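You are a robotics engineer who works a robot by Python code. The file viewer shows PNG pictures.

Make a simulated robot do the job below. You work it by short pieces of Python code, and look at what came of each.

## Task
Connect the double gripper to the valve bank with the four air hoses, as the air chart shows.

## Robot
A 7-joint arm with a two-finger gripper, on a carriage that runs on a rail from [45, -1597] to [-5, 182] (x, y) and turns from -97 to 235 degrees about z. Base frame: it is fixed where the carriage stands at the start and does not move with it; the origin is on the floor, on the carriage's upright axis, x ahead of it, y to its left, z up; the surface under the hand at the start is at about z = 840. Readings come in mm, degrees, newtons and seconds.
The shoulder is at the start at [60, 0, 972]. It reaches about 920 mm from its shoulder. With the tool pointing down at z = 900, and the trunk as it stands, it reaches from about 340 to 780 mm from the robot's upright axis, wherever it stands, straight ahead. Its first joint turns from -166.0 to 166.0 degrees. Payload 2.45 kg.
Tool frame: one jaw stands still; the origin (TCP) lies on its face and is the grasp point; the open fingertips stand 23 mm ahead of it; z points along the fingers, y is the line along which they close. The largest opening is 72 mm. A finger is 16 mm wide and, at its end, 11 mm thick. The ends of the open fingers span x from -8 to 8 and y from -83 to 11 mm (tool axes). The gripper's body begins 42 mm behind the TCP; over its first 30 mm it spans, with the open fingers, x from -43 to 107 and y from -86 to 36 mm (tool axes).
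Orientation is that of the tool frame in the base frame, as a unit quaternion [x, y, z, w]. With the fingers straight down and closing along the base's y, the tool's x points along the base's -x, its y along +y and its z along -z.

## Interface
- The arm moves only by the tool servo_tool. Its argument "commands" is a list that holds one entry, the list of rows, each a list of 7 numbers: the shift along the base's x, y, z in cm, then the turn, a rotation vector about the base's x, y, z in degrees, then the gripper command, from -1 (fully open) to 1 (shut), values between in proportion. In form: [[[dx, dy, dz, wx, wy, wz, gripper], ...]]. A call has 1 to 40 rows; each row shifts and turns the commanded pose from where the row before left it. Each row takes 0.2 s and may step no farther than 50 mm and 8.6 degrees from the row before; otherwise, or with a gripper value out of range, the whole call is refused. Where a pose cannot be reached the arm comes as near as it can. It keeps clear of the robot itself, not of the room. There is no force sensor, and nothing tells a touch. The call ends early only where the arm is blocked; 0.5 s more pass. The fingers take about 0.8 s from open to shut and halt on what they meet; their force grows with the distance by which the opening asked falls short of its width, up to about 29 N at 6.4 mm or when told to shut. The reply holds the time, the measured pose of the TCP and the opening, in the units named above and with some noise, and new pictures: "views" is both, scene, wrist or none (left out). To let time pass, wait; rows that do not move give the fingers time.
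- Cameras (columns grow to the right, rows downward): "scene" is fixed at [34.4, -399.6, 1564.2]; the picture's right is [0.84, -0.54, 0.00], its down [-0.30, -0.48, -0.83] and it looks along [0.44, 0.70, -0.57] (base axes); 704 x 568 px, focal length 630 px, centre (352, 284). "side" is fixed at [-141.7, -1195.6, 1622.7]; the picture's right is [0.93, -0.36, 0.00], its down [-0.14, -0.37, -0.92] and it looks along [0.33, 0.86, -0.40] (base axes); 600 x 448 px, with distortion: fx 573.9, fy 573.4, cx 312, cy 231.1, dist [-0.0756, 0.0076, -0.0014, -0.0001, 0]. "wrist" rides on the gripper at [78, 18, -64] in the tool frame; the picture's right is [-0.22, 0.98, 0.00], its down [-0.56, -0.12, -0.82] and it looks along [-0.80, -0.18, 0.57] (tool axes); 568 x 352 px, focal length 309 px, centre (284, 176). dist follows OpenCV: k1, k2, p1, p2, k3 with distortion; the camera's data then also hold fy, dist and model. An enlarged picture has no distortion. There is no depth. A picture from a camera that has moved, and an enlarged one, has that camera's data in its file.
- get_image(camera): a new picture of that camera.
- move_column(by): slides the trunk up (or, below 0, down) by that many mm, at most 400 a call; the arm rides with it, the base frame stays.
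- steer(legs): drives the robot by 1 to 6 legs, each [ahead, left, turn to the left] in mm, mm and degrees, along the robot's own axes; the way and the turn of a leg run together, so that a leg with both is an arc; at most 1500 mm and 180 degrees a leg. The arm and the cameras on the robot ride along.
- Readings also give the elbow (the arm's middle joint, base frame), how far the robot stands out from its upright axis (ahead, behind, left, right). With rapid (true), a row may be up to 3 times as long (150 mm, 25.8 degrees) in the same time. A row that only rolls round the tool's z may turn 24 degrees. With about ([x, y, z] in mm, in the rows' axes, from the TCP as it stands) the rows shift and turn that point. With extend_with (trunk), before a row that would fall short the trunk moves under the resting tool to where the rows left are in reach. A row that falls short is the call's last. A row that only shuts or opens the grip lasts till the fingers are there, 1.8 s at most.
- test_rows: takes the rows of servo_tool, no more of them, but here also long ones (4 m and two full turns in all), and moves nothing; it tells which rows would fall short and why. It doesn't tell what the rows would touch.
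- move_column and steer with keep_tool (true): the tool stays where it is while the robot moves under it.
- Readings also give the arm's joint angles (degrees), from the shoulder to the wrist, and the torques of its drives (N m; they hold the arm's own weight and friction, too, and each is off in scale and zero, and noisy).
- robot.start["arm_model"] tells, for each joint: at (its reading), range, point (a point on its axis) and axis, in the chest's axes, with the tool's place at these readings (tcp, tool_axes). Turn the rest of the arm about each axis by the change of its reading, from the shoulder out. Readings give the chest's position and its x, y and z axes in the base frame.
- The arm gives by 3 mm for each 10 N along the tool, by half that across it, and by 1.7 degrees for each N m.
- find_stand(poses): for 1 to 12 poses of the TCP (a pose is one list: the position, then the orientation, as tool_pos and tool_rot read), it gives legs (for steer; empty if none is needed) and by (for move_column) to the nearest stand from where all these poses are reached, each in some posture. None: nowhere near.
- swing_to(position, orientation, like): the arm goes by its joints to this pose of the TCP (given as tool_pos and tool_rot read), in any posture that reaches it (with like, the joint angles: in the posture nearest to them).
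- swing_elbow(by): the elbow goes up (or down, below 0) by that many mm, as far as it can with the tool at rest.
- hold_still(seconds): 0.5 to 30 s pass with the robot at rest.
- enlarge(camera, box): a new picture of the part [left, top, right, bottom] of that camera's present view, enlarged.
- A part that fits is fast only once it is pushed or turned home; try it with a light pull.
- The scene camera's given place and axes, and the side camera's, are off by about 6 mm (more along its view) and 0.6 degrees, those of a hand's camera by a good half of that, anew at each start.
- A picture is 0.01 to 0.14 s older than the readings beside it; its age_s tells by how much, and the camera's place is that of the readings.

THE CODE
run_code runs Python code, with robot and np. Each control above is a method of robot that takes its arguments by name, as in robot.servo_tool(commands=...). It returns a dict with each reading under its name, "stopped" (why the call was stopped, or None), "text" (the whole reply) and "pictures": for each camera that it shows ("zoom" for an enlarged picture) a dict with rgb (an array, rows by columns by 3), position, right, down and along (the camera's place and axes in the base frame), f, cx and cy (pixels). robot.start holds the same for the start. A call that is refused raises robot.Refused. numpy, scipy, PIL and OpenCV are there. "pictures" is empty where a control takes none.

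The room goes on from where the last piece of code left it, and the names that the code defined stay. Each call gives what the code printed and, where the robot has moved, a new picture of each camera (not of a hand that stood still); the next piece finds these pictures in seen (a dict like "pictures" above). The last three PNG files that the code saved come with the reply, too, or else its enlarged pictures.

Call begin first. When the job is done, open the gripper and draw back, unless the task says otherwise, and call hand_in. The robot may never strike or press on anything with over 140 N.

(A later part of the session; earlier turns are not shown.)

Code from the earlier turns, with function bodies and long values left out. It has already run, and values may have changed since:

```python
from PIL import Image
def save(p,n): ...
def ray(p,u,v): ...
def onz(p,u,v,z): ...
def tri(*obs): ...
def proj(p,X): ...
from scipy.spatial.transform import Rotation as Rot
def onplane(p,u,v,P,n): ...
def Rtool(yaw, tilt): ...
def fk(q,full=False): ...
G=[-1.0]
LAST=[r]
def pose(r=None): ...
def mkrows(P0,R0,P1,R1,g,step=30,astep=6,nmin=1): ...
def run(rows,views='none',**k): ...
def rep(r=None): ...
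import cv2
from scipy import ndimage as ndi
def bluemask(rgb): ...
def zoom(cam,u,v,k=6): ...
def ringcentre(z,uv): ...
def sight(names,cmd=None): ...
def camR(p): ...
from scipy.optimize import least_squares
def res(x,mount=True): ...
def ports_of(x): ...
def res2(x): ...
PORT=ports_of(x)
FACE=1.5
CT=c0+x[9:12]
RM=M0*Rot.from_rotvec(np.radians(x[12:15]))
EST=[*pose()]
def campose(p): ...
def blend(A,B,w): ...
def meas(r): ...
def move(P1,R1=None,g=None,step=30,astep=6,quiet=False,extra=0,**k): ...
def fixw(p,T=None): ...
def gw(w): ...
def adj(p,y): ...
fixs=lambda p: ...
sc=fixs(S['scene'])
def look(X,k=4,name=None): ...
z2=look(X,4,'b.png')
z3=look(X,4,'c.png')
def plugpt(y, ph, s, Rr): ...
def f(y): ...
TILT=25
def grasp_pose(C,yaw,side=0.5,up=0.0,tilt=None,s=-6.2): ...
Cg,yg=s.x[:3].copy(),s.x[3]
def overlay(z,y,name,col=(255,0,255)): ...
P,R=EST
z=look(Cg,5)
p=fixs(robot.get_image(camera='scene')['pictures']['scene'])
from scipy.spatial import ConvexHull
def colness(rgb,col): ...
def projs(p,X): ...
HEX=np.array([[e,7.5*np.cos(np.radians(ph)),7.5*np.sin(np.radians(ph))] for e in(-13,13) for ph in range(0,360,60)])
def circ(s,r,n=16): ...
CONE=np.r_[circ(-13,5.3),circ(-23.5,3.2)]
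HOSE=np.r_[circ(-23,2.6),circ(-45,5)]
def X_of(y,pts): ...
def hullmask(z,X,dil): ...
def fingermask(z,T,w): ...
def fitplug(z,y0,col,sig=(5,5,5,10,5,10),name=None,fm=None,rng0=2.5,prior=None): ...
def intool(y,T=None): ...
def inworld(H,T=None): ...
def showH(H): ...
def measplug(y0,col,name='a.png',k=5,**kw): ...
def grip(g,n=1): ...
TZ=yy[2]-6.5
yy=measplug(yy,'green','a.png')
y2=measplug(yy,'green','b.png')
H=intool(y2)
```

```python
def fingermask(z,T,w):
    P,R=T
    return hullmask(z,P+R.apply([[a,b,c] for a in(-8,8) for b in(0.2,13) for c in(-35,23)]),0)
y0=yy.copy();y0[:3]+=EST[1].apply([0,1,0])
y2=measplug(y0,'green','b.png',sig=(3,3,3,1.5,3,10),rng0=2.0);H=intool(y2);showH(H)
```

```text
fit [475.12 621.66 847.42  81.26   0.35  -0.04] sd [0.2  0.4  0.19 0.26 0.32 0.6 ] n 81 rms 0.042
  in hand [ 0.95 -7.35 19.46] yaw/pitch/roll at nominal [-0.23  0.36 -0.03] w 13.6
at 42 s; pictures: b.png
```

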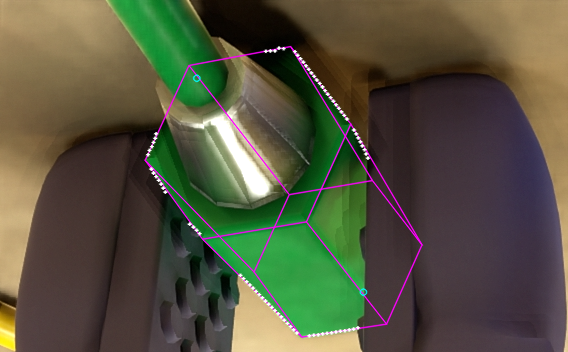

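```python
def dirv(yaw): return np.array([np.cos(np.radians(yaw)),np.sin(np.radians(yaw)),0])
def tool_for(tip,yaw,H):
    R=Rtool(yaw,TILT);a=(R*H[1]).apply([1,0,0]);t=dirv(yaw);c=np.cross(a,t)
    R=Rot.from_rotvec(c/max(np.linalg.norm(c),1e-9)*np.arcsin(np.linalg.norm(c)))*R
    return np.array(tip,float)-23*t-R.apply(H[0]),R
NF=dirv(FACE)
P,R=EST;move(P+[0,0,35],step=12)
y2=measplug(inworld(H),'green','a.png',sig=(3,3,3,1.5,3,10),rng0=1.5);H=intool(y2);showH(H)
move(*tool_for([520,605,885],45,H),step=15,astep=5)
move(*tool_for([560,580,880],FACE,H),step=15,astep=5)
move(*tool_for(PORT['V4']-25*NF,FACE,H),step=15)
y2=measplug(inworld(H),'green','b.png',sig=(3,3,3,1.5,3,10),rng0=1.5);H=intool(y2);showH(H)
```

```text
t 43.2 P [466.7 613.8 899.9] yaw 81.6 tilt 25.1 roll 0.0 w 13.6 q [-34.3, 38.8, 11.2, 96.7, 11.6, 31.1, -63.7] chest [-4.7, 179.7, 971.1] 
 fit [474.65 621.39 881.97  81.55   0.88   0.43] sd [0.15 0.29 0.13 0.28 0.25 0.55] n 96 rms 0.044
  in hand [ 1.02 -7.24 19.26] yaw/pitch/roll at nominal [-0.01  0.9   0.41] w 13.6
t 45.2 P [494.5 588.  903.7] yaw 45.0 tilt 26.1 roll 0.1 w 13.6 q [-51.0, 36.9, -12.1, 100.7, 21.1, 21.5, -30.9] chest [-4.2, 178.9, 972.8] 
t 47.4 P [529.6 587.3 897.8] yaw 1.7 tilt 26.0 roll 0.1 w 13.6 q [-73.3, 50.7, -46.6, 90.2, 21.9, 38.0, 9.9] chest [-4.1, 178.9, 972.3] 
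t 48.4 P [567.7 584.5 893.1] yaw 1.3 tilt 25.9 roll 0.1 w 13.6 q [-68.0, 53.7, -45.0, 83.4, 21.1, 40.9, 8.5] chest [-4.3, 178.9, 972.3] 
 fit [576.05 577.72 874.49   1.51  -0.59   0.11] sd [0.31 0.1  0.13 0.27 0.26 0.57] n 99 rms 0.045
  in hand [ 0.38 -7.53 20.06] yaw/pitch/roll at nominal [0.14 0.31 0.08] w 13.6
at 48 s; pictures: scene, wrist, side, a.png, b.png
```

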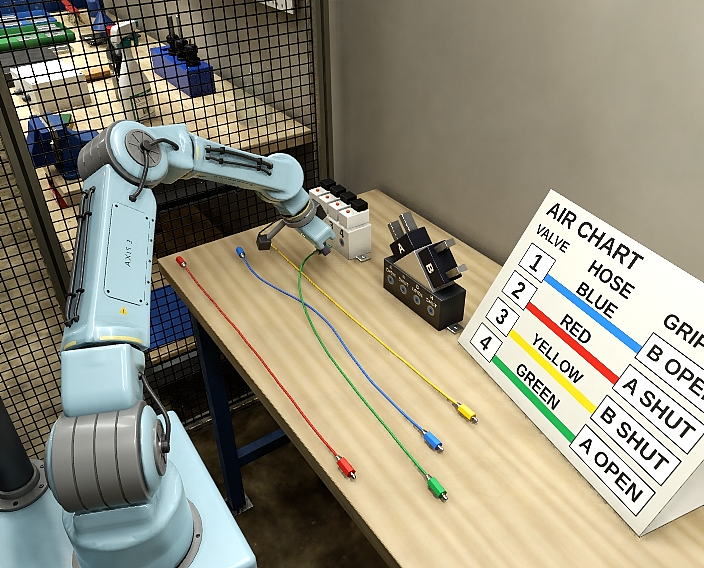

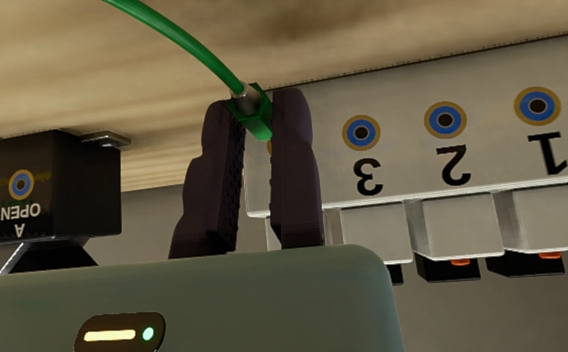

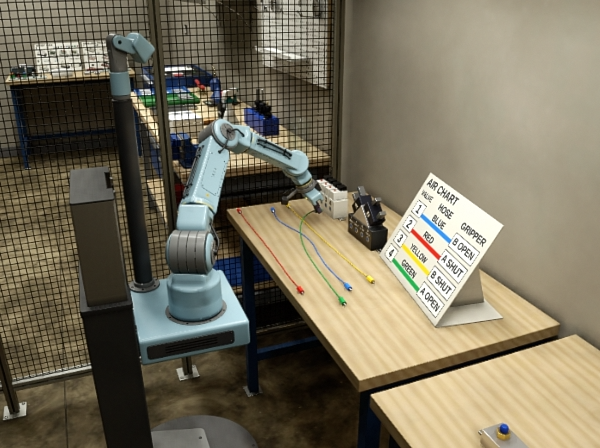

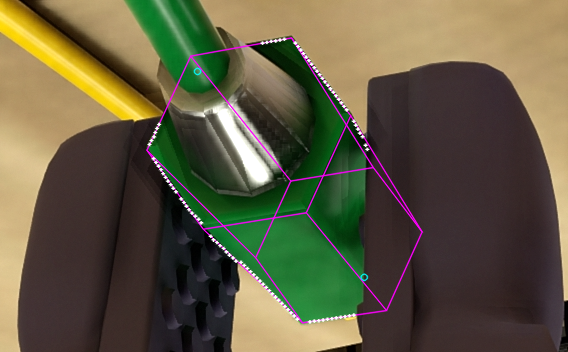

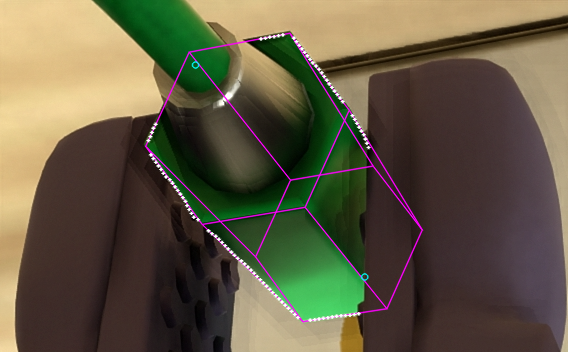

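```python
FREE=set(PORT)
def locate(verbose=True):
    p=fixw(robot.get_image(camera='wrist')['pictures']['wrist']);O=[]
    for k in sorted(FREE):
        if (PORT[k]-p['position'])@p['along']<30: continue
        u,v=proj(p,PORT[k])
        if not(8<u<560 and 8<v<240) or 262<u<325 and v>85: continue
        z=fixw(zoom('wrist',u,v,4));b=ringcentre(z,proj(z,PORT[k]))
        if b and b[0]<z['f']*6/np.linalg.norm(PORT[k]-p['position']) and 0.27<b[2]<0.38:
            O.append((k,(b[1][0]-z['cx'])/z['f'],(b[1][1]-z['cy'])/z['f']))
    P0,R0=EST
    def f(x):
        P=P0+x[:3];R=Rot.from_rotvec(np.radians(x[3:]))*R0;c=P+R.apply(CT);Rc=(R*RM).as_matrix();o=[]
        for k,u,v in O:
            d=Rc.T@(PORT[k]-c);o+=[(d[0]-u*d[2])/0.06,(d[1]-v*d[2])/0.06]
        return np.r_[o,x[:3]/0.8,x[3:]/0.1]
    s=least_squares(f,np.zeros(6));EST[:]=P0+s.x[:3],Rot.from_rotvec(np.radians(s.x[3:]))*R0
    if verbose: print('  locate',[o[0] for o in O],s.x,'chi',round(2*s.cost,1))
    return len(O)
RF=Rot.from_euler('z',FACE,degrees=True)
def tiperr(k,H):
    y=inworld(H);tip=X_of(y,[23,0,0]);e=RF.inv().apply(tip-PORT[k]);print('  tip-port (ahead,left,up)',e,'yaw %.2f pitch %.2f'%(y[3]-FACE,y[4]));return e
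locate();tiperr('V4',H)
move(*tool_for(PORT['V4']-10*NF,FACE,H),step=8,extra=1);locate();tiperr('V4',H)
move(*tool_for(PORT['V4']-3*NF,FACE,H),step=4,extra=1);locate();tiperr('V4',H)
y2=measplug(inworld(H),'green','a.png',sig=(3,3,3,1.5,3,10),rng0=1.5);H2=intool(y2);showH(H2);tiperr('V4',H2)
p=fixs(robot.get_image(camera='scene')['pictures']['scene'])
save(zoom('scene',*proj(p,PORT['V4'])),'b.png');save(zoom('side',326,208),'c.png')
```

```text
locate ['AO', 'V1', 'V2', 'V3'] [ 1.39 -0.51 -0.72  0.01  0.   -0.13] chi 7.2
  tip-port (ahead,left,up) [-22.87  -1.47  -0.51] yaw -0.12 pitch -0.59
t 49.2 P [581.3 585.8 893.1] yaw 1.3 tilt 25.2 roll -0.2 w 13.6 q [-66.0, 54.8, -44.6, 79.8, 20.0, 43.8, 7.8] chest [-4.1, 178.9, 972.3] 
  locate ['V2', 'V3'] [ 0.58 -0.08  0.41  0.02 -0.01 -0.02] chi 1.0
  tip-port (ahead,left,up) [-9.55 -0.16  0.43] yaw -0.04 pitch 0.03
t 49.9 P [588.  586.  892.6] yaw 1.3 tilt 25.2 roll -0.2 w 13.6 q [-65.2, 55.4, -44.5, 78.4, 19.8, 44.5, 7.7] chest [-4.1, 178.9, 972.3] 
  locate ['V2', 'V3'] [ 0.07  0.28  0.2   0.   -0.    0.  ] chi 0.2
  tip-port (ahead,left,up) [-3.22  0.25  0.18] yaw -0.02 pitch 0.02
 fit [597.06 579.34 874.73   1.35  -0.15  -0.13] sd [0.31 0.11 0.14 0.34 0.37 0.6 ] n 92 rms 0.048
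  in hand [ 0.34 -7.56 20.06] yaw/pitch/roll at nominal [ 0.01  0.13 -0.11] w 13.6
  tip-port (ahead,left,up) [-3.19  0.16  0.27] yaw -0.15 pitch -0.15
at 50 s; pictures: scene, wrist, side, a.png, b.png, c.png
```

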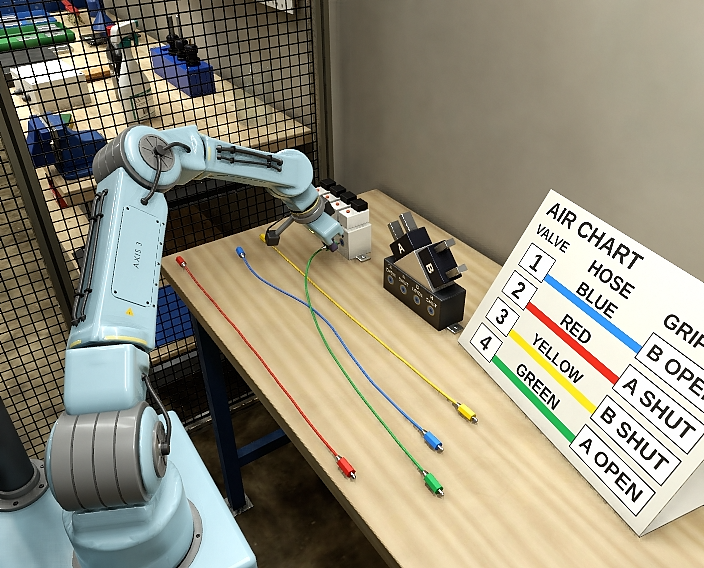

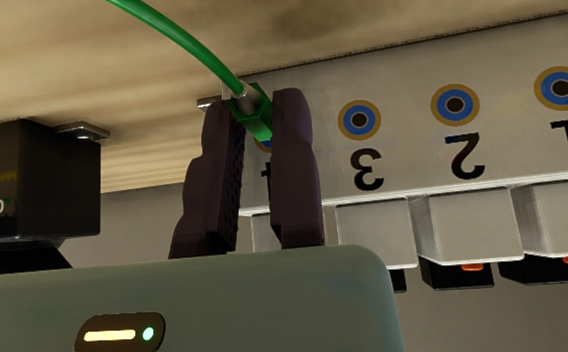

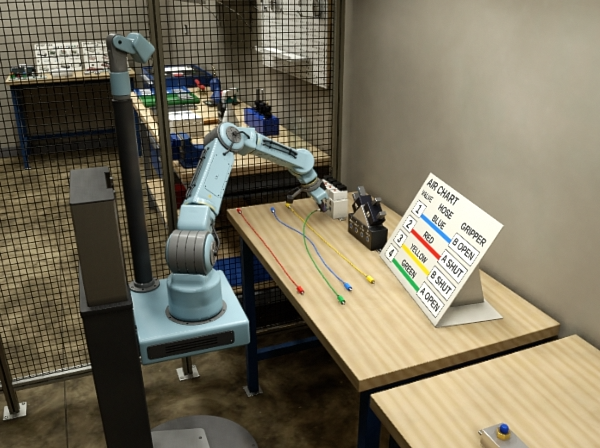

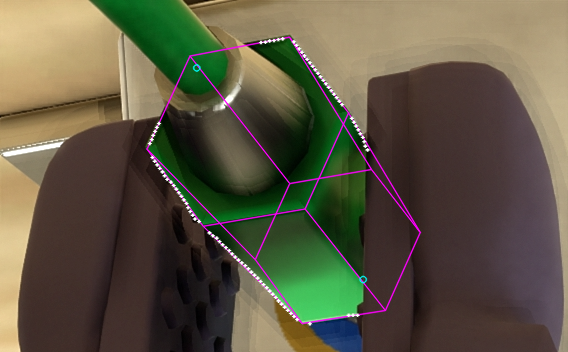

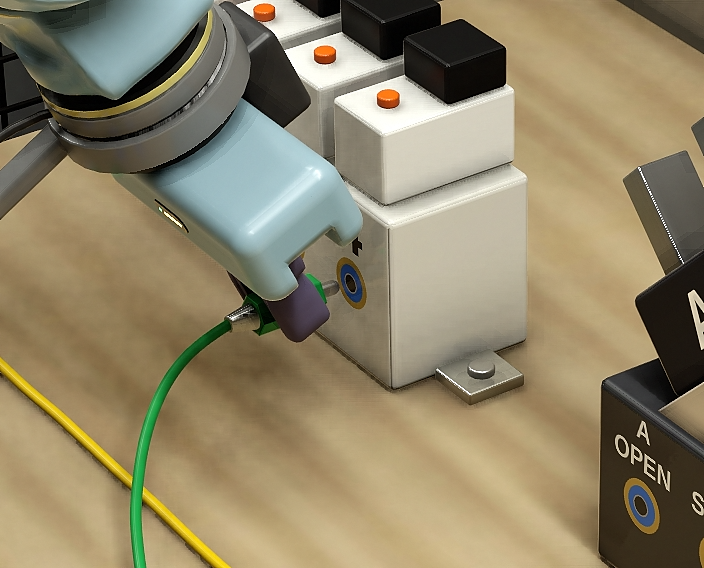

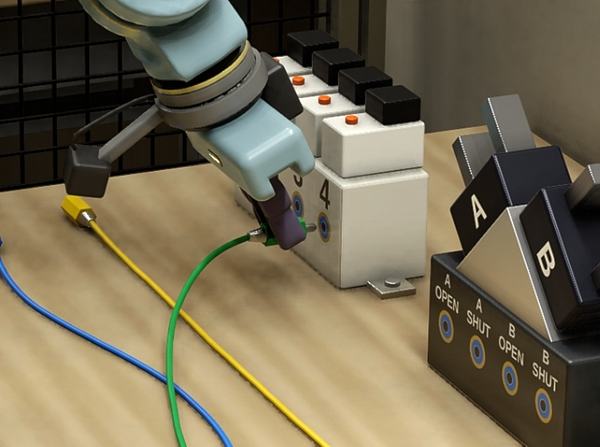

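```python
def push(d,step=2,extra=1):
    P,R=EST;v=np.array(d,float)
    r=run(mkrows(P,R,P+RF.apply(v),R,G[0],step)+[[0,0,0,0,0,0,float(G[0])]]*extra,'wrist');EST[0]=P+RF.apply(v)
    print('push',v,'torq',r['joint torques'],'w',r['width']);return r
def state(k,col,name='a.png'):
    locate()
    y=measplug(inworld(H),col,name,sig=(3,3,3,1.5,3,10),rng0=1.5);h=intool(y);showH(h);tiperr(k,h);return h
push([0,0,0],extra=0)
push([6,-0.2,-0.2]);state('V4','green')
push([5,0,0]);state('V4','green')
save(zoom('scene',*proj(p,PORT['V4'])),'b.png')
```

```text
push [0. 0. 0.] torq [0.14, -19.36, -6.68, -4.44, -0.1, -0.52, -0.03] w 13.6
push [ 6.  -0.2 -0.2] torq [-0.74, -19.05, -6.4, -5.57, -0.08, -0.74, -0.08] w 13.6
  locate ['V2', 'V3'] [-0.87 -0.13 -0.57 -0.06  0.01  0.03] chi 2.6
 fit [602.07 579.11 873.99   0.95  -0.06  -0.09] sd [0.31 0.12 0.15 0.41 0.5  0.59] n 90 rms 0.047
  in hand [ 0.43 -7.59 19.98] yaw/pitch/roll at nominal [-0.43  0.22 -0.01] w 13.6
  tip-port (ahead,left,up) [ 1.82 -0.36 -0.5 ] yaw -0.55 pitch -0.06
push [5. 0. 0.] torq [0.29, -19.54, -6.93, -6.6, -0.1, -1.85, -0.13] w 13.6
  locate ['V2', 'V3'] [-2.07 -0.04 -0.08 -0.01  0.01  0.05] chi 7.7
 fit [604.92 579.39 874.16   1.87  -1.19  -0.16] sd [0.31 0.24 0.31 1.17 1.52 0.59] n 93 rms 0.065
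  in hand [ 0.4  -7.42 19.72] yaw/pitch/roll at nominal [ 0.44 -0.93 -0.07] w 13.6
  tip-port (ahead,left,up) [4.67 0.21 0.12] yaw 0.37 pitch -1.19
at 52 s; pictures: scene, wrist, side, a.png, b.png
```

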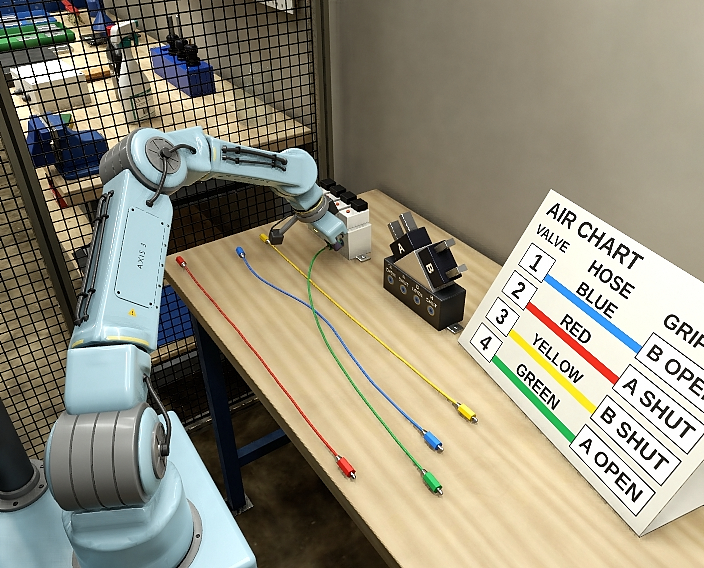

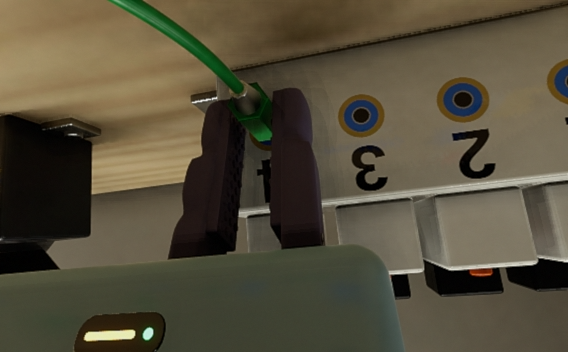

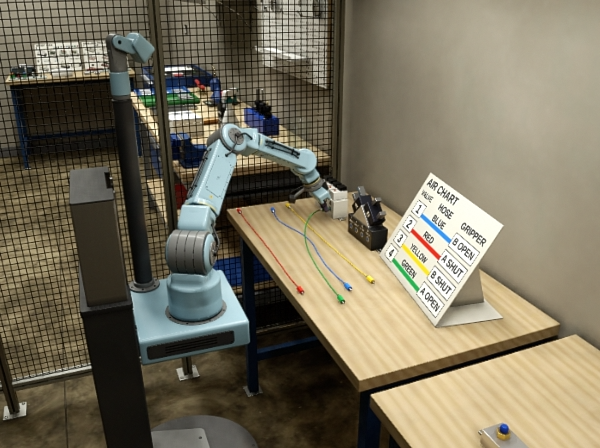

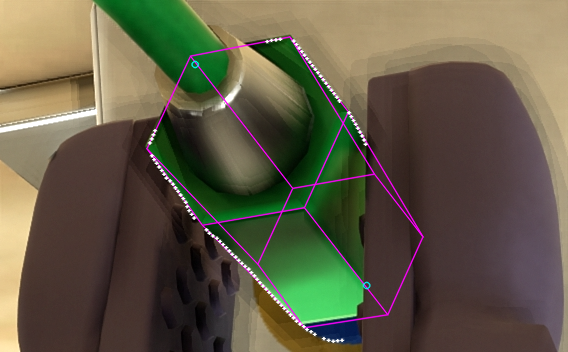

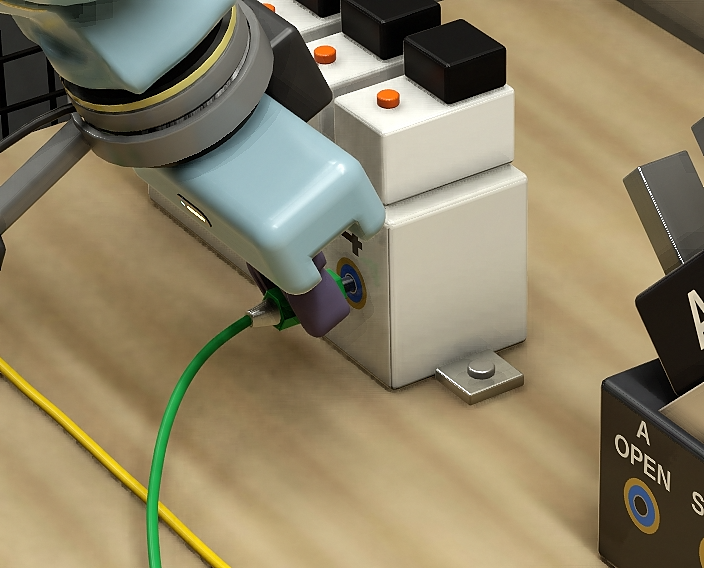

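```python
push([3,0,0]);state('V4','green')
push([3,0,0]);state('V4','green')
save(zoom('scene',*proj(p,PORT['V4'])),'b.png')
```

```text
push [3. 0. 0.] torq [0.98, -19.81, -7.38, -7.35, -0.08, -2.77, -0.17] w 13.6
  locate ['V2', 'V3'] [-1.   -0.01  0.   -0.    0.    0.02] chi 1.8
 fit [606.86 579.79 874.67   3.76  -4.    -0.18] sd [0.31 0.12 0.15 0.39 0.46 0.61] n 95 rms 0.060
  in hand [ 0.24 -7.08 19.24] yaw/pitch/roll at nominal [ 2.31 -3.74 -0.08] w 13.6
  tip-port (ahead,left,up) [6.55 1.32 1.75] yaw 2.26 pitch -4.00
push [3. 0. 0.] torq [0.8, -19.83, -7.85, -7.16, -0.02, -2.67, -0.12] w 13.6
  locate ['V2', 'V3'] [ 0.1  -0.06  0.1   0.01 -0.   -0.  ] chi 0.0
 fit [609.81 579.68 874.63   2.74  -2.69  -0.02] sd [0.32 0.11 0.14 0.3  0.33 0.57] n 94 rms 0.046
  in hand [ 0.43 -7.21 19.3 ] yaw/pitch/roll at nominal [ 1.29 -2.43  0.07] w 13.6
  tip-port (ahead,left,up) [9.54 0.73 1.19] yaw 1.24 pitch -2.69
at 54 s; pictures: scene, wrist, side, a.png, b.png
```

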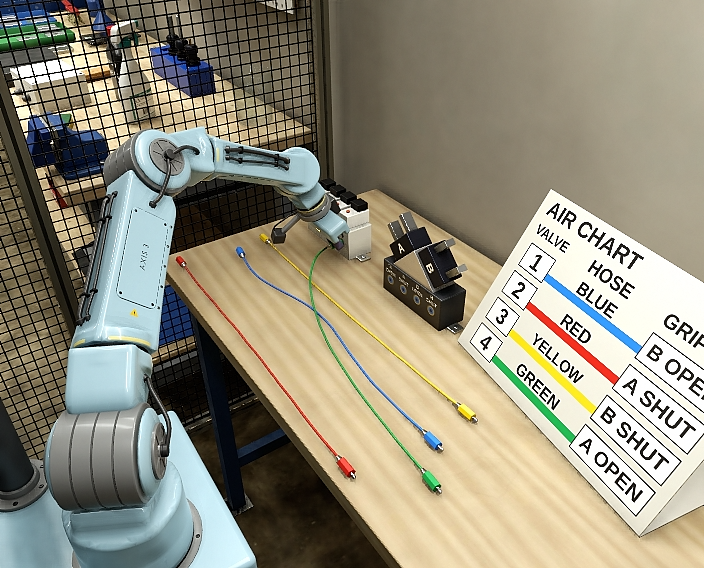

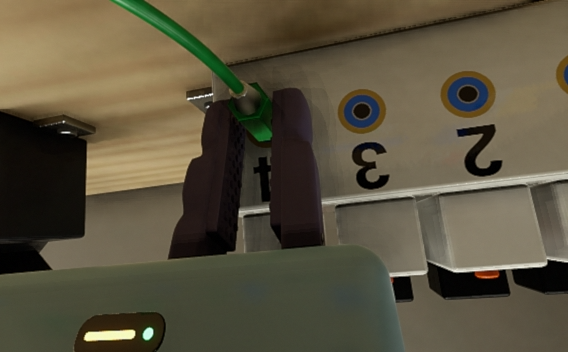

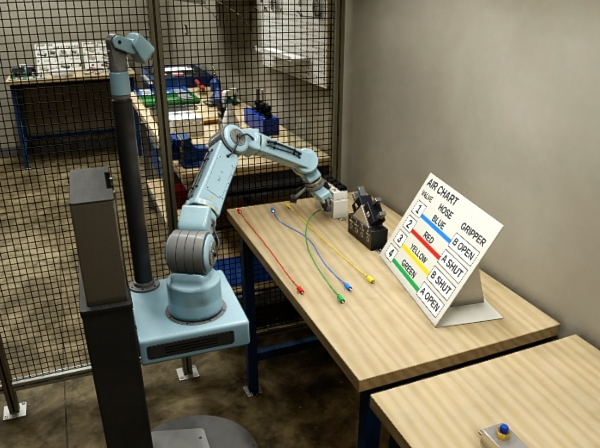

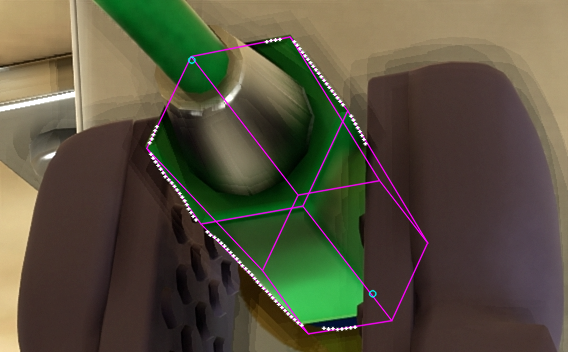

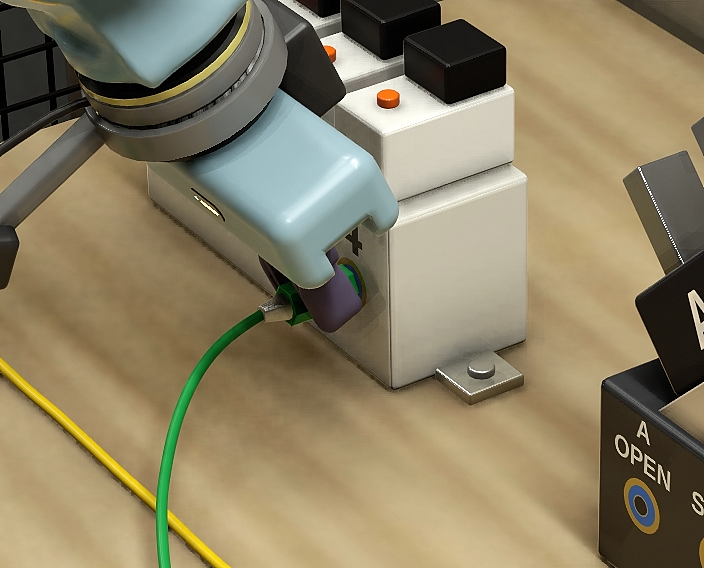

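```python
def colness(rgb,col):
    a=cv2.GaussianBlur(rgb.astype(np.float32),(0,0),0.8);r,g,b=a[...,0],a[...,1],a[...,2];s=r+g+b+8
    if col=='green': return np.minimum(g-r,(g-b)*1.2)/s/0.14
    if col=='blue': return (b-r)/s/0.12
    if col=='red': return (r-g-0.0)/s/0.36
    if col=='yellow': return (np.minimum(r,g)-b)/s/0.30
push([2,0,0]);state('V4','green')
save(zoom('scene',*proj(p,PORT['V4'])),'b.png')
```

```text
push [2. 0. 0.] torq [1.13, -20.77, -7.75, -7.57, 0.01, -3.0, -0.11] w 13.6
  locate ['V2', 'V3'] [-0.36  0.02 -0.04 -0.    0.    0.01] chi 0.2
 fit [611.43 579.41 874.21   0.9   -0.41  -0.22] sd [0.31 0.1  0.13 0.26 0.26 0.56] n 99 rms 0.043
  in hand [ 0.62 -7.55 19.64] yaw/pitch/roll at nominal [-0.55 -0.14 -0.14] w 13.6
  tip-port (ahead,left,up) [11.18 -0.33 -0.15] yaw -0.60 pitch -0.41
at 54 s; pictures: scene, wrist, side, a.png, b.png
```

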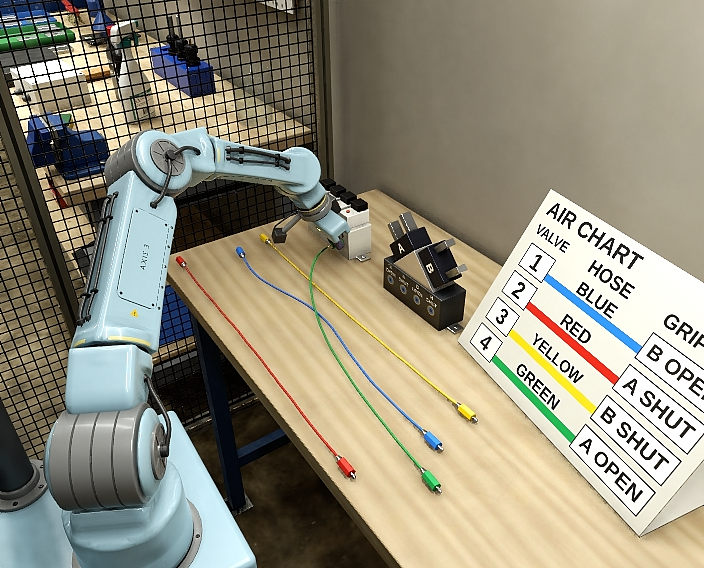

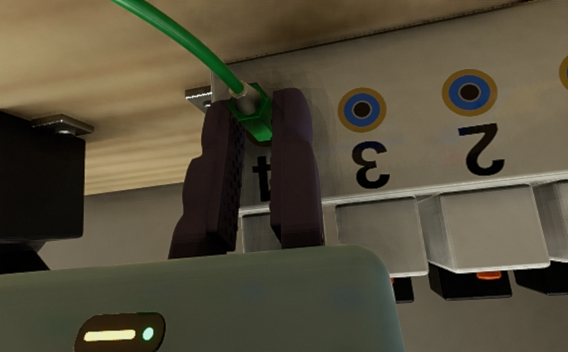

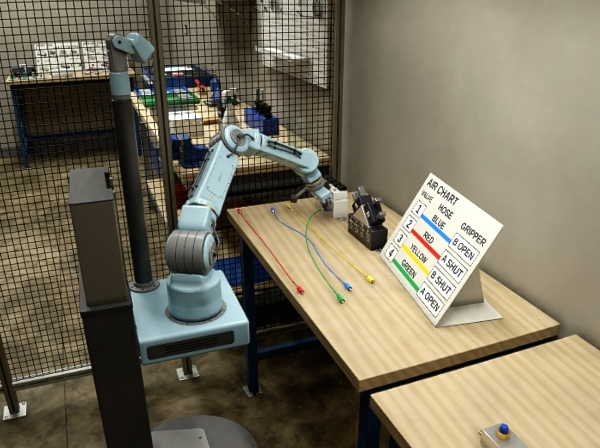

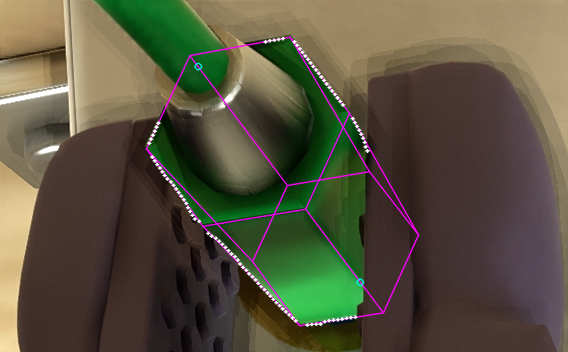

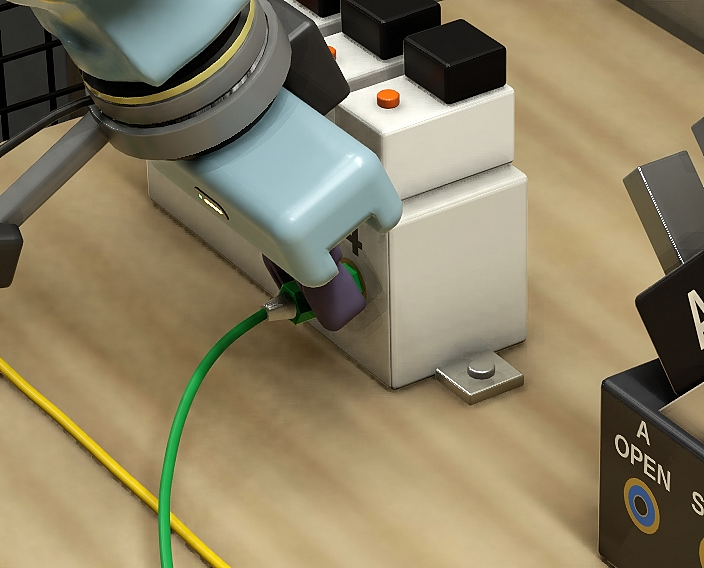

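```python
push([2,0,0]);state('V4','green')
save(zoom('scene',*proj(p,PORT['V4'])),'b.png')
```

```text
push [2. 0. 0.] torq [1.96, -20.99, -9.32, -8.42, -0.17, -4.0, -0.11] w 13.6
  locate ['V2', 'V3'] [-1.76 -0.01 -0.05  0.01  0.01  0.04] chi 5.4
 fit [611.68 579.46 874.15   0.96  -0.39  -0.2 ] sd [0.31 0.1  0.13 0.26 0.26 0.56] n 99 rms 0.044
  in hand [ 0.62 -7.56 19.64] yaw/pitch/roll at nominal [-0.53 -0.14 -0.12] w 13.6
  tip-port (ahead,left,up) [11.43 -0.26 -0.21] yaw -0.54 pitch -0.39
at 55 s; pictures: scene, wrist, side, a.png, b.png
```

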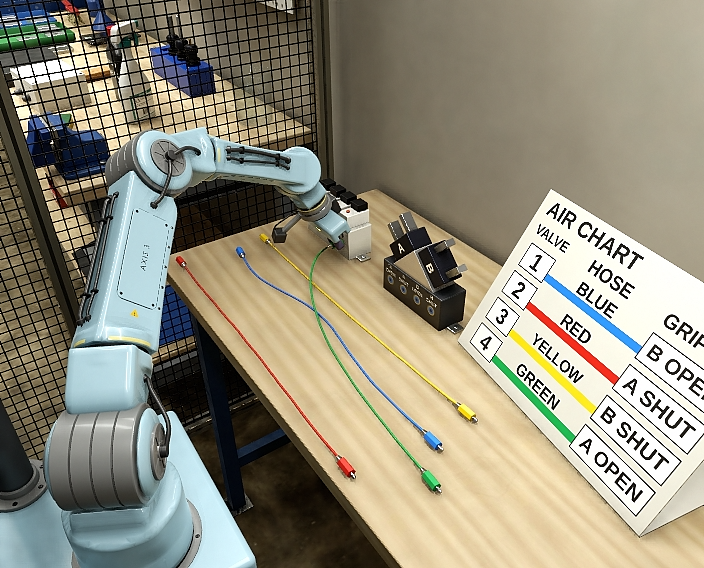

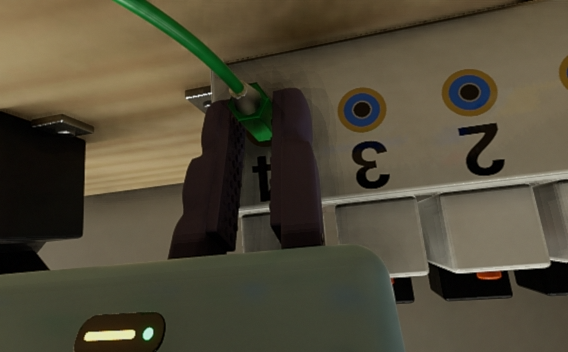

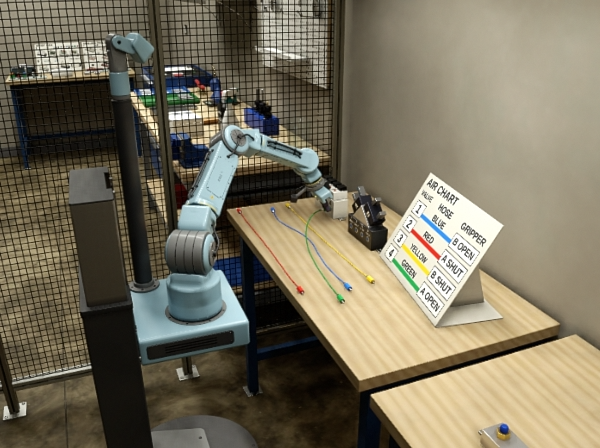

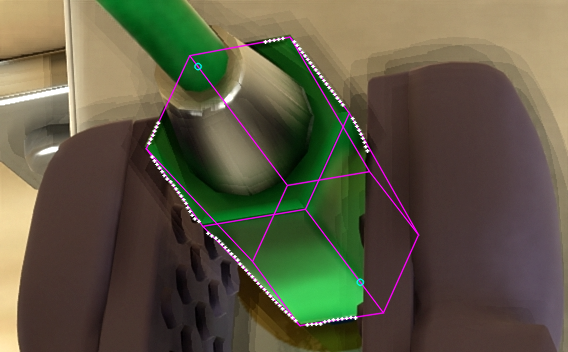

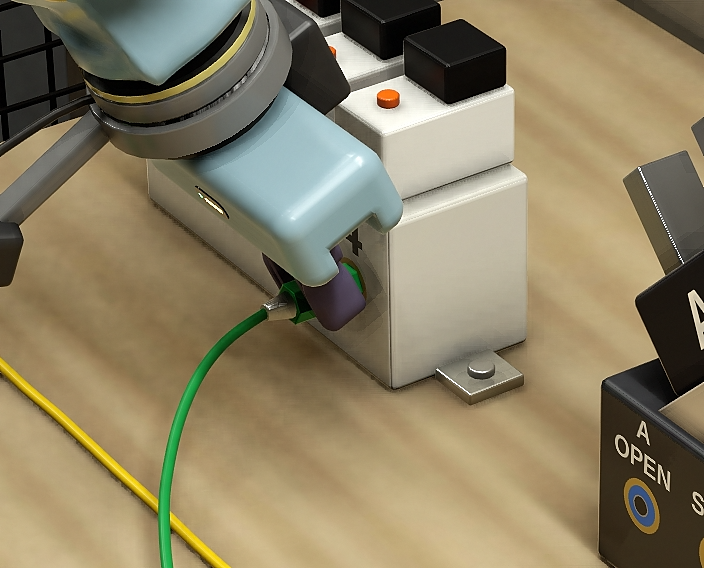

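```python
def relax(d):
    P=EST[0].copy();push([d,0,0]);EST[0]=P
relax(-6);state('V4','green')
relax(-3.5);state('V4','green')
```

```text
push [-6.  0.  0.] torq [-0.99, -19.57, -6.03, -5.59, 0.03, -1.06, -0.05] w 13.6
  locate ['V2', 'V3'] [-0.49 -0.12  0.12 -0.    0.    0.01] chi 0.5
 fit [611.23 579.36 874.26   1.    -0.46  -0.24] sd [0.31 0.1  0.13 0.26 0.26 0.56] n 99 rms 0.044
  in hand [ 0.58 -7.53 19.67] yaw/pitch/roll at nominal [-0.51 -0.2  -0.16] w 13.6
  tip-port (ahead,left,up) [10.98 -0.33 -0.08] yaw -0.50 pitch -0.46
push [-3.5  0.   0. ] torq [-2.81, -19.48, -3.71, -4.38, 0.14, 0.75, 0.01] w 13.6
  locate ['V2', 'V3'] [-0.34 -0.08  0.04 -0.02  0.    0.01] chi 0.3
 fit [610.92 579.3  874.29   1.06  -0.51  -0.24] sd [0.31 0.1  0.13 0.26 0.26 0.57] n 98 rms 0.043
  in hand [ 0.56 -7.52 19.69] yaw/pitch/roll at nominal [-0.46 -0.26 -0.14] w 13.6
  tip-port (ahead,left,up) [10.67 -0.36 -0.02] yaw -0.44 pitch -0.51
at 57 s; pictures: scene, wrist, side, a.png
```

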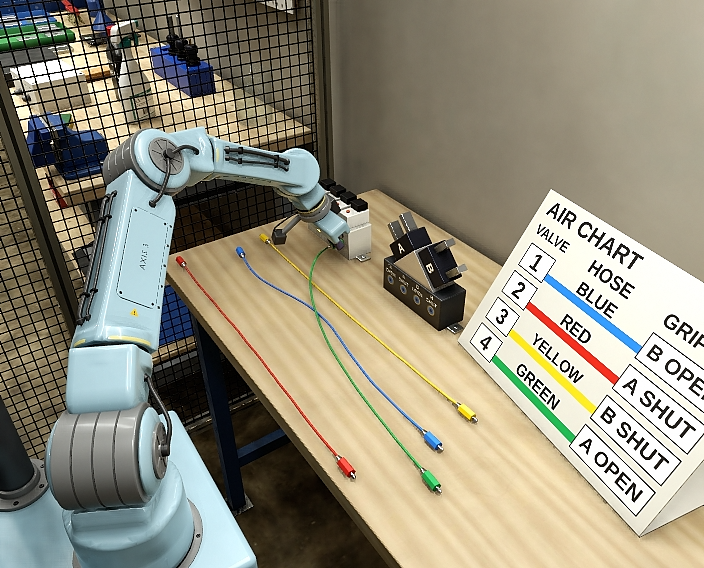

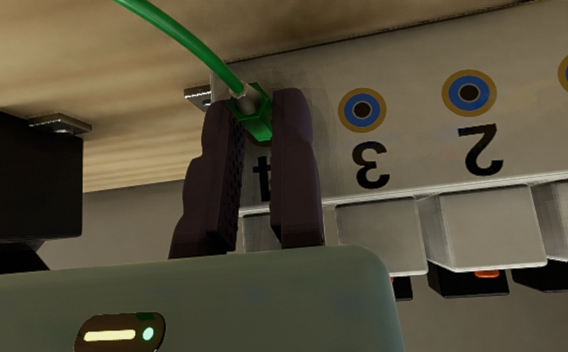

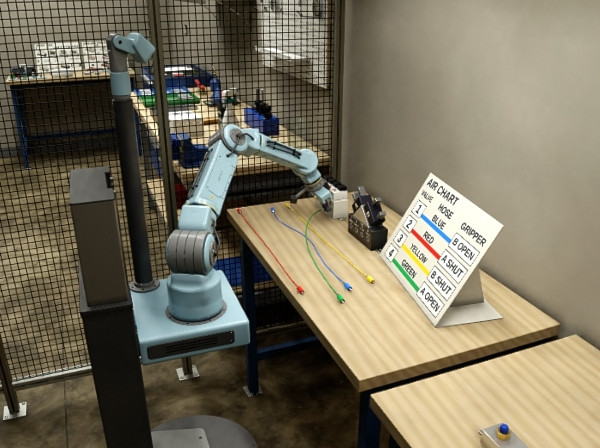

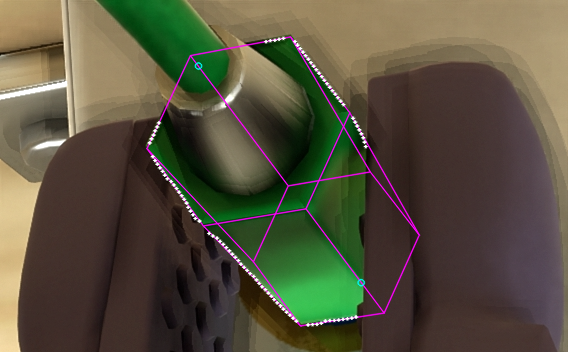

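```python
def release(k):
    grip(gw(21),2);FREE.discard(k)
    push([0,2.8,0],extra=0)
    P,R=EST;move(P+R.apply([0,0,-25])-3*NF,step=8);P,R=EST;move(P+[-25,0,25],step=15)
relax(2.8);release('V4')
locate()
yv=measplug(np.r_[PORT['V4']-13*NF,FACE,0,0],'green','a.png');print(RF.inv().apply(X_of(yv,[23,0,0])-PORT['V4']))
save(zoom('scene',*proj(p,PORT['V4'])),'b.png')
```

```text
push [2.8 0.  0. ] torq [-1.72, -19.84, -5.23, -5.64, 0.08, -0.55, -0.06] w 13.6
grip 20.4
push [0.  2.8 0. ] torq [-0.35, -18.97, -6.53, -4.66, -0.14, -0.44, -0.04] w 20.4
t 60.2 P [588.7 589.8 914.4] yaw 1.5 tilt 25.3 roll -0.2 w 20.4 q [-65.4, 54.1, -45.1, 76.7, 17.3, 47.6, 7.7] chest [-6.6, 179.3, 972.7] 
t 61.3 P [564.3 589.8 939. ] yaw 1.5 tilt 25.3 roll -0.1 w 20.4 q [-69.5, 50.9, -48.0, 80.6, 17.1, 48.5, 7.5] chest [-5.8, 179.7, 972.4] 
  locate ['AO', 'V1', 'V2', 'V3'] [ 0.54  0.17  0.1  -0.01 -0.01 -0.04] chi 1.1
 fit [611.8  579.24 873.73   1.22  -0.41  -0.05] sd [0.59 0.11 0.38 0.15 0.48 0.56] n 159 rms 0.045
[11.55 -0.37 -0.62]
at 61 s; pictures: scene, wrist, side, a.png, b.png
```

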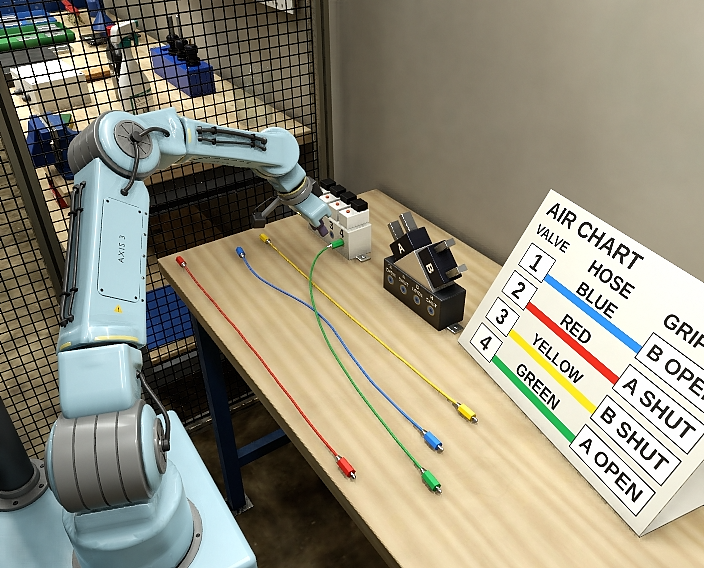

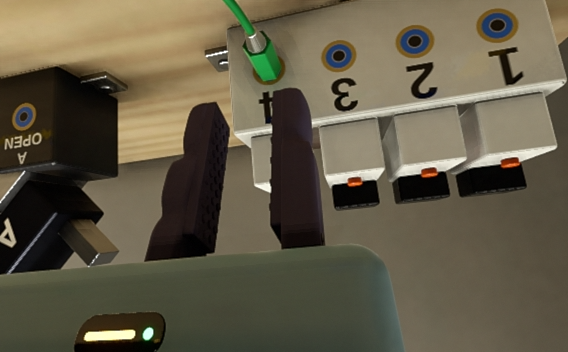

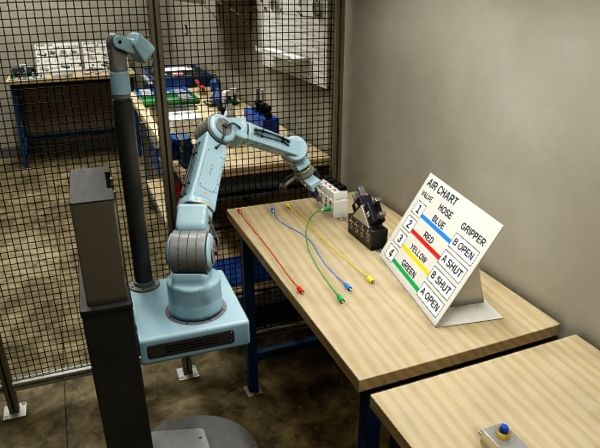

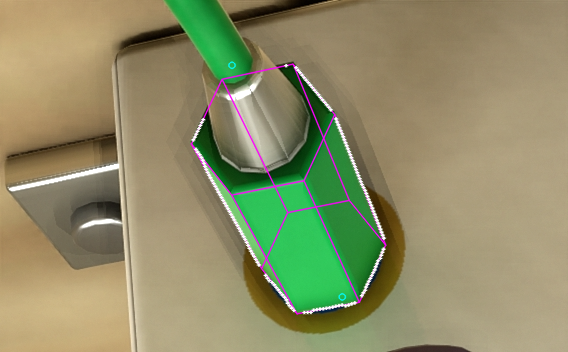

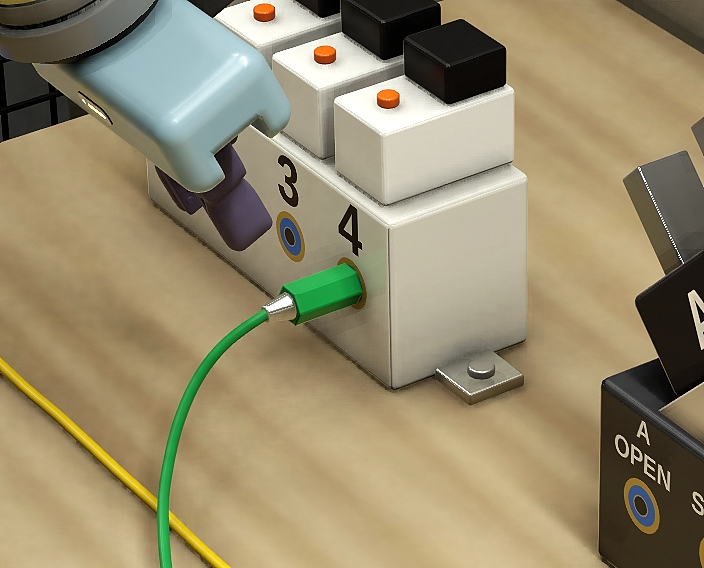

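```python
def coarse(z,y0,col,dxy=8,dyaw=20,fm=None):
    m=(colness(z['rgb'],col)>1);k=2;m=m[::k,::k];valid=np.ones_like(m) if fm is None else ~fm[::k,::k]
    from scipy.optimize import minimize
    def score(v):
        y=np.array(y0,float);y[[0,1,3]]+=v
        def hm(X):
            a=np.zeros(m.shape,np.uint8);cv2.fillConvexPoly(a,cv2.convexHull(np.round(projs(z,X)/k*16).astype(np.int32)),1,shift=4);return a>0
        a=hm(X_of(y,HEX));c=hm(X_of(y,CONE));a&=~c
        return -((a&m&valid).sum()-(a&~m&valid).sum()-0.3*(c&m&valid).sum())
    best=min(((score(np.array([a,b,c])),(a,b,c)) for a in np.arange(-dxy,dxy+.1,2) for b in np.arange(-dxy,dxy+.1,2) for c in np.arange(-dyaw,dyaw+.1,8)))
    v0=np.array(best[1],float);s=minimize(score,v0,method='Nelder-Mead',options=dict(initial_simplex=v0+np.r_[np.zeros((1,3)),np.diag([1.5,1.5,5])],xatol=.05,fatol=1))
    y=np.array(y0,float);y[[0,1,3]]+=s.x;print(' coarse',y,s.fun);return y
def findplug(y0,col,k=3,name='a.png',**kw):
    z=look(y0[:3],k);fm=fingermask(z,EST,LAST[0]['width'])
    y=coarse(z,y0,col,fm=fm,**kw)
    return fitplug(z,y,col,name=name,fm=fm,rng0=1.5,sig=(5,5,1.0,10,2,10))
def yaw_scene(a,b):
    A=onz(sc,*a,846.4);B=onz(sc,*b,846.4);return np.degrees(np.arctan2(*(B-A)[1::-1]))
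zs_=fixs(robot.enlarge(camera='scene',box=[215,220,335,330])['pictures']['zoom'])
for n,a,b in [('yellow',(326,120),(277,77)),('blue',(189,193),(163,141))]:
    A=onz(zs_,*a,846.4);B=onz(zs_,*b,846.4);print(n,(A+B)/2,np.degrees(np.arctan2(*(B-A)[1::-1])))
y0=np.r_[516,731,846.4,92,0,0]
move([520,650,940],Rtool(45,25),g=gw(30))
move(*grasp_pose(y0,y0[3],8,35))
yy=findplug(y0,'yellow')
```

```text
yellow [513.58 727.25 846.4 ] 91.8925726492199
blue [445.2  706.01 846.4 ] 79.51046874533594
t 63.4 P [521.  650.4 939.6] yaw 45.1 tilt 24.9 roll -0.1 w 29.6 q [-58.5, 42.7, -22.0, 82.8, 16.5, 39.3, -29.2] chest [-5.8, 179.6, 972.4] 
t 65.7 P [500.5 720.7 900.4] yaw 92.0 tilt 25.3 roll 0.2 w 29.6 q [-45.2, 52.6, 1.5, 66.6, 10.0, 53.2, -74.9] chest [-5.4, 178.3, 973.0] 
 coarse [512.73 726.2  846.4   92.96   0.     0.  ] -3577.6
 fit [512.58 726.54 846.73  91.57   0.78   1.59] sd [0.14 0.51 0.4  0.23 0.64 0.61] n 158 rms 0.053
at 66 s; pictures: scene, wrist, side, a.png
```

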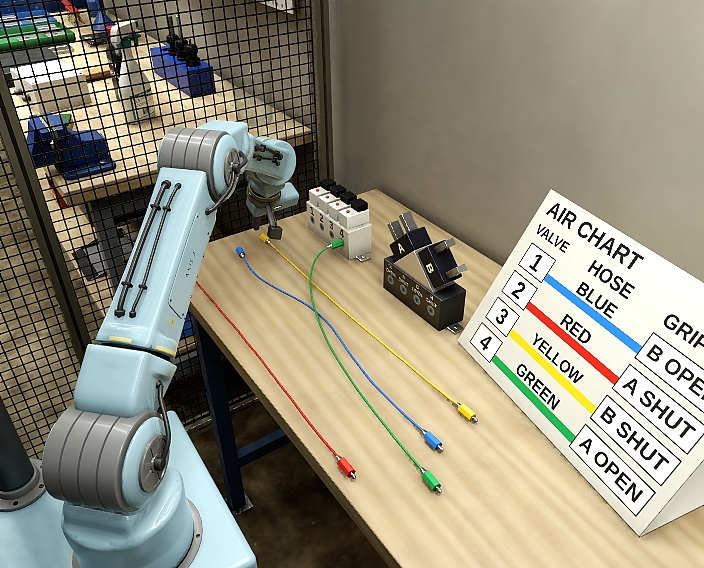

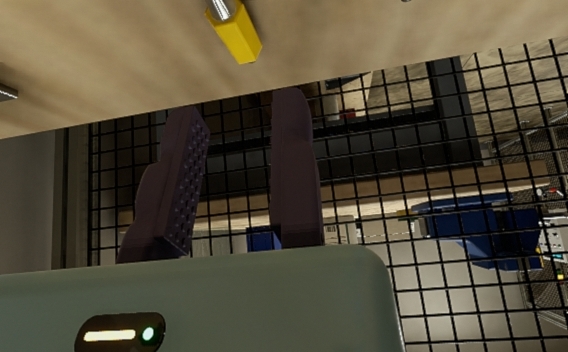

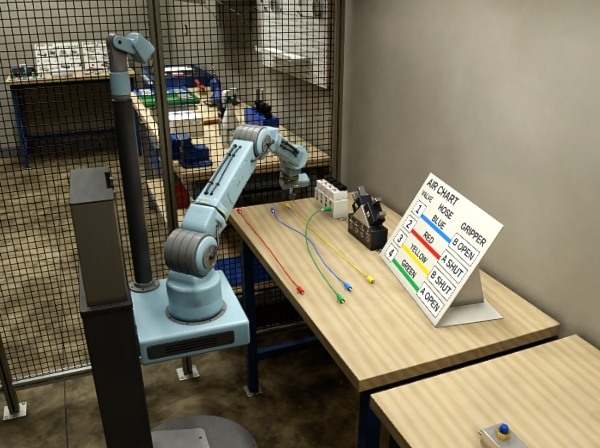

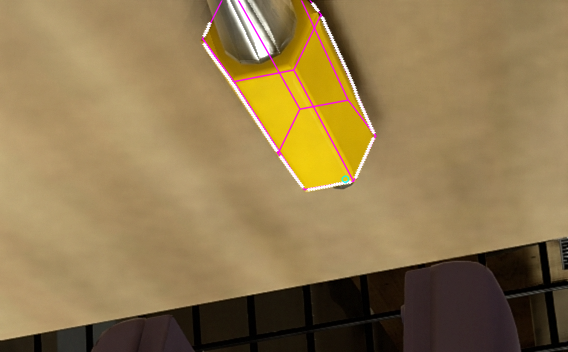

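```python
def measH(H,col,name='a.png',rng0=1.5):
    y=measplug(inworld(H),col,name,sig=(3,3,3,1.0,3,10),rng0=rng0);h=intool(y);showH(h);return h
def pick(yy,col):
    global TZ
    TZ=840.0
    move(*grasp_pose(yy,yy[3],4,12),step=12,extra=1)
    yy=findplug(yy,col,4,'a.png',dxy=4,dyaw=8);TZ=yy[2]-6.5
    if abs(TZ-840)>2 or abs(yy[4])>3 or abs(yy[5])>6: print('odd pose');return None
    move(*grasp_pose(yy,yy[3],3,2),step=6,extra=1)
    yy=findplug(yy,col,5,'a.png',dxy=2,dyaw=0);TZ=yy[2]-6.5
    move(*grasp_pose(yy,yy[3],0.3,0.2),step=3,extra=1)
    yy=measplug(yy,col,'a.png',rng0=1.5,sig=(3,3,3,1,1,5));h=intool(yy);showH(h)
    grip(gw(19));grip(1,2)
    P,R=EST;move(P+[0,0,30],step=10)
    h=(np.array([h[0][0]-0.2,-7.4,h[0][1+1]-0.6]),h[1])
    return measH(h,col,'b.png')
H=pick(yy,'yellow')
```

```text
t 66.8 P [502.3 717.3 877.2] yaw 91.6 tilt 25.0 roll -0.2 w 29.6 q [-44.8, 53.6, 1.9, 68.8, 11.2, 49.2, -74.6] chest [-5.3, 178.3, 973.0] 
 coarse [513.46 725.9  846.73  91.96   0.78   1.59] -4802.0
 fit [513.29 725.91 847.14  91.78   0.7   -0.18] sd [0.07 0.24 0.12 0.16 0.24 0.43] n 149 rms 0.035
t 67.5 P [503.8 716.7 868.8] yaw 91.6 tilt 25.0 roll -0.2 w 29.6 q [-44.5, 54.3, 2.3, 68.9, 11.5, 48.3, -74.8] chest [-5.4, 178.2, 973.0] 
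 coarse [512.63 724.   847.14  92.17   0.7   -0.18] -6050.2
 fit [513.26 727.04 846.3   92.36   0.2    0.36] sd [0.09 0.3  0.13 0.24 0.25 0.57] n 121 rms 0.051
t 68.3 P [505.8 716.6 864.6] yaw 92.1 tilt 24.8 roll -0.1 w 29.6 q [-44.3, 55.0, 2.5, 68.1, 11.2, 48.7, -75.4] chest [-5.3, 178.3, 973.0] 
 fit [513.62 726.47 846.7   92.34   0.31  -0.25] sd [0.09 0.27 0.11 0.24 0.24 0.54] n 95 rms 0.023
  in hand [ 0.34 -8.17 20.14] yaw/pitch/roll at nominal [ 0.03  0.28 -0.22] w 29.6
grip 18.2
grip 13.7
t 70.9 P [505.3 718.4 896.9] yaw 92.5 tilt 24.9 roll -0.1 w 13.7 q [-44.5, 52.9, 2.1, 66.6, 9.1, 52.8, -75.3] chest [-5.4, 178.3, 973.0] 
 fit [512.26 726.47 877.77  92.14   0.58   0.06] sd [0.09 0.28 0.12 0.26 0.24 0.52] n 98 rms 0.030
  in hand [ 0.61 -7.37 19.75] yaw/pitch/roll at nominal [-0.36  0.52  0.17] w 13.7
at 71 s; pictures: scene, wrist, side, a.png, b.png
```

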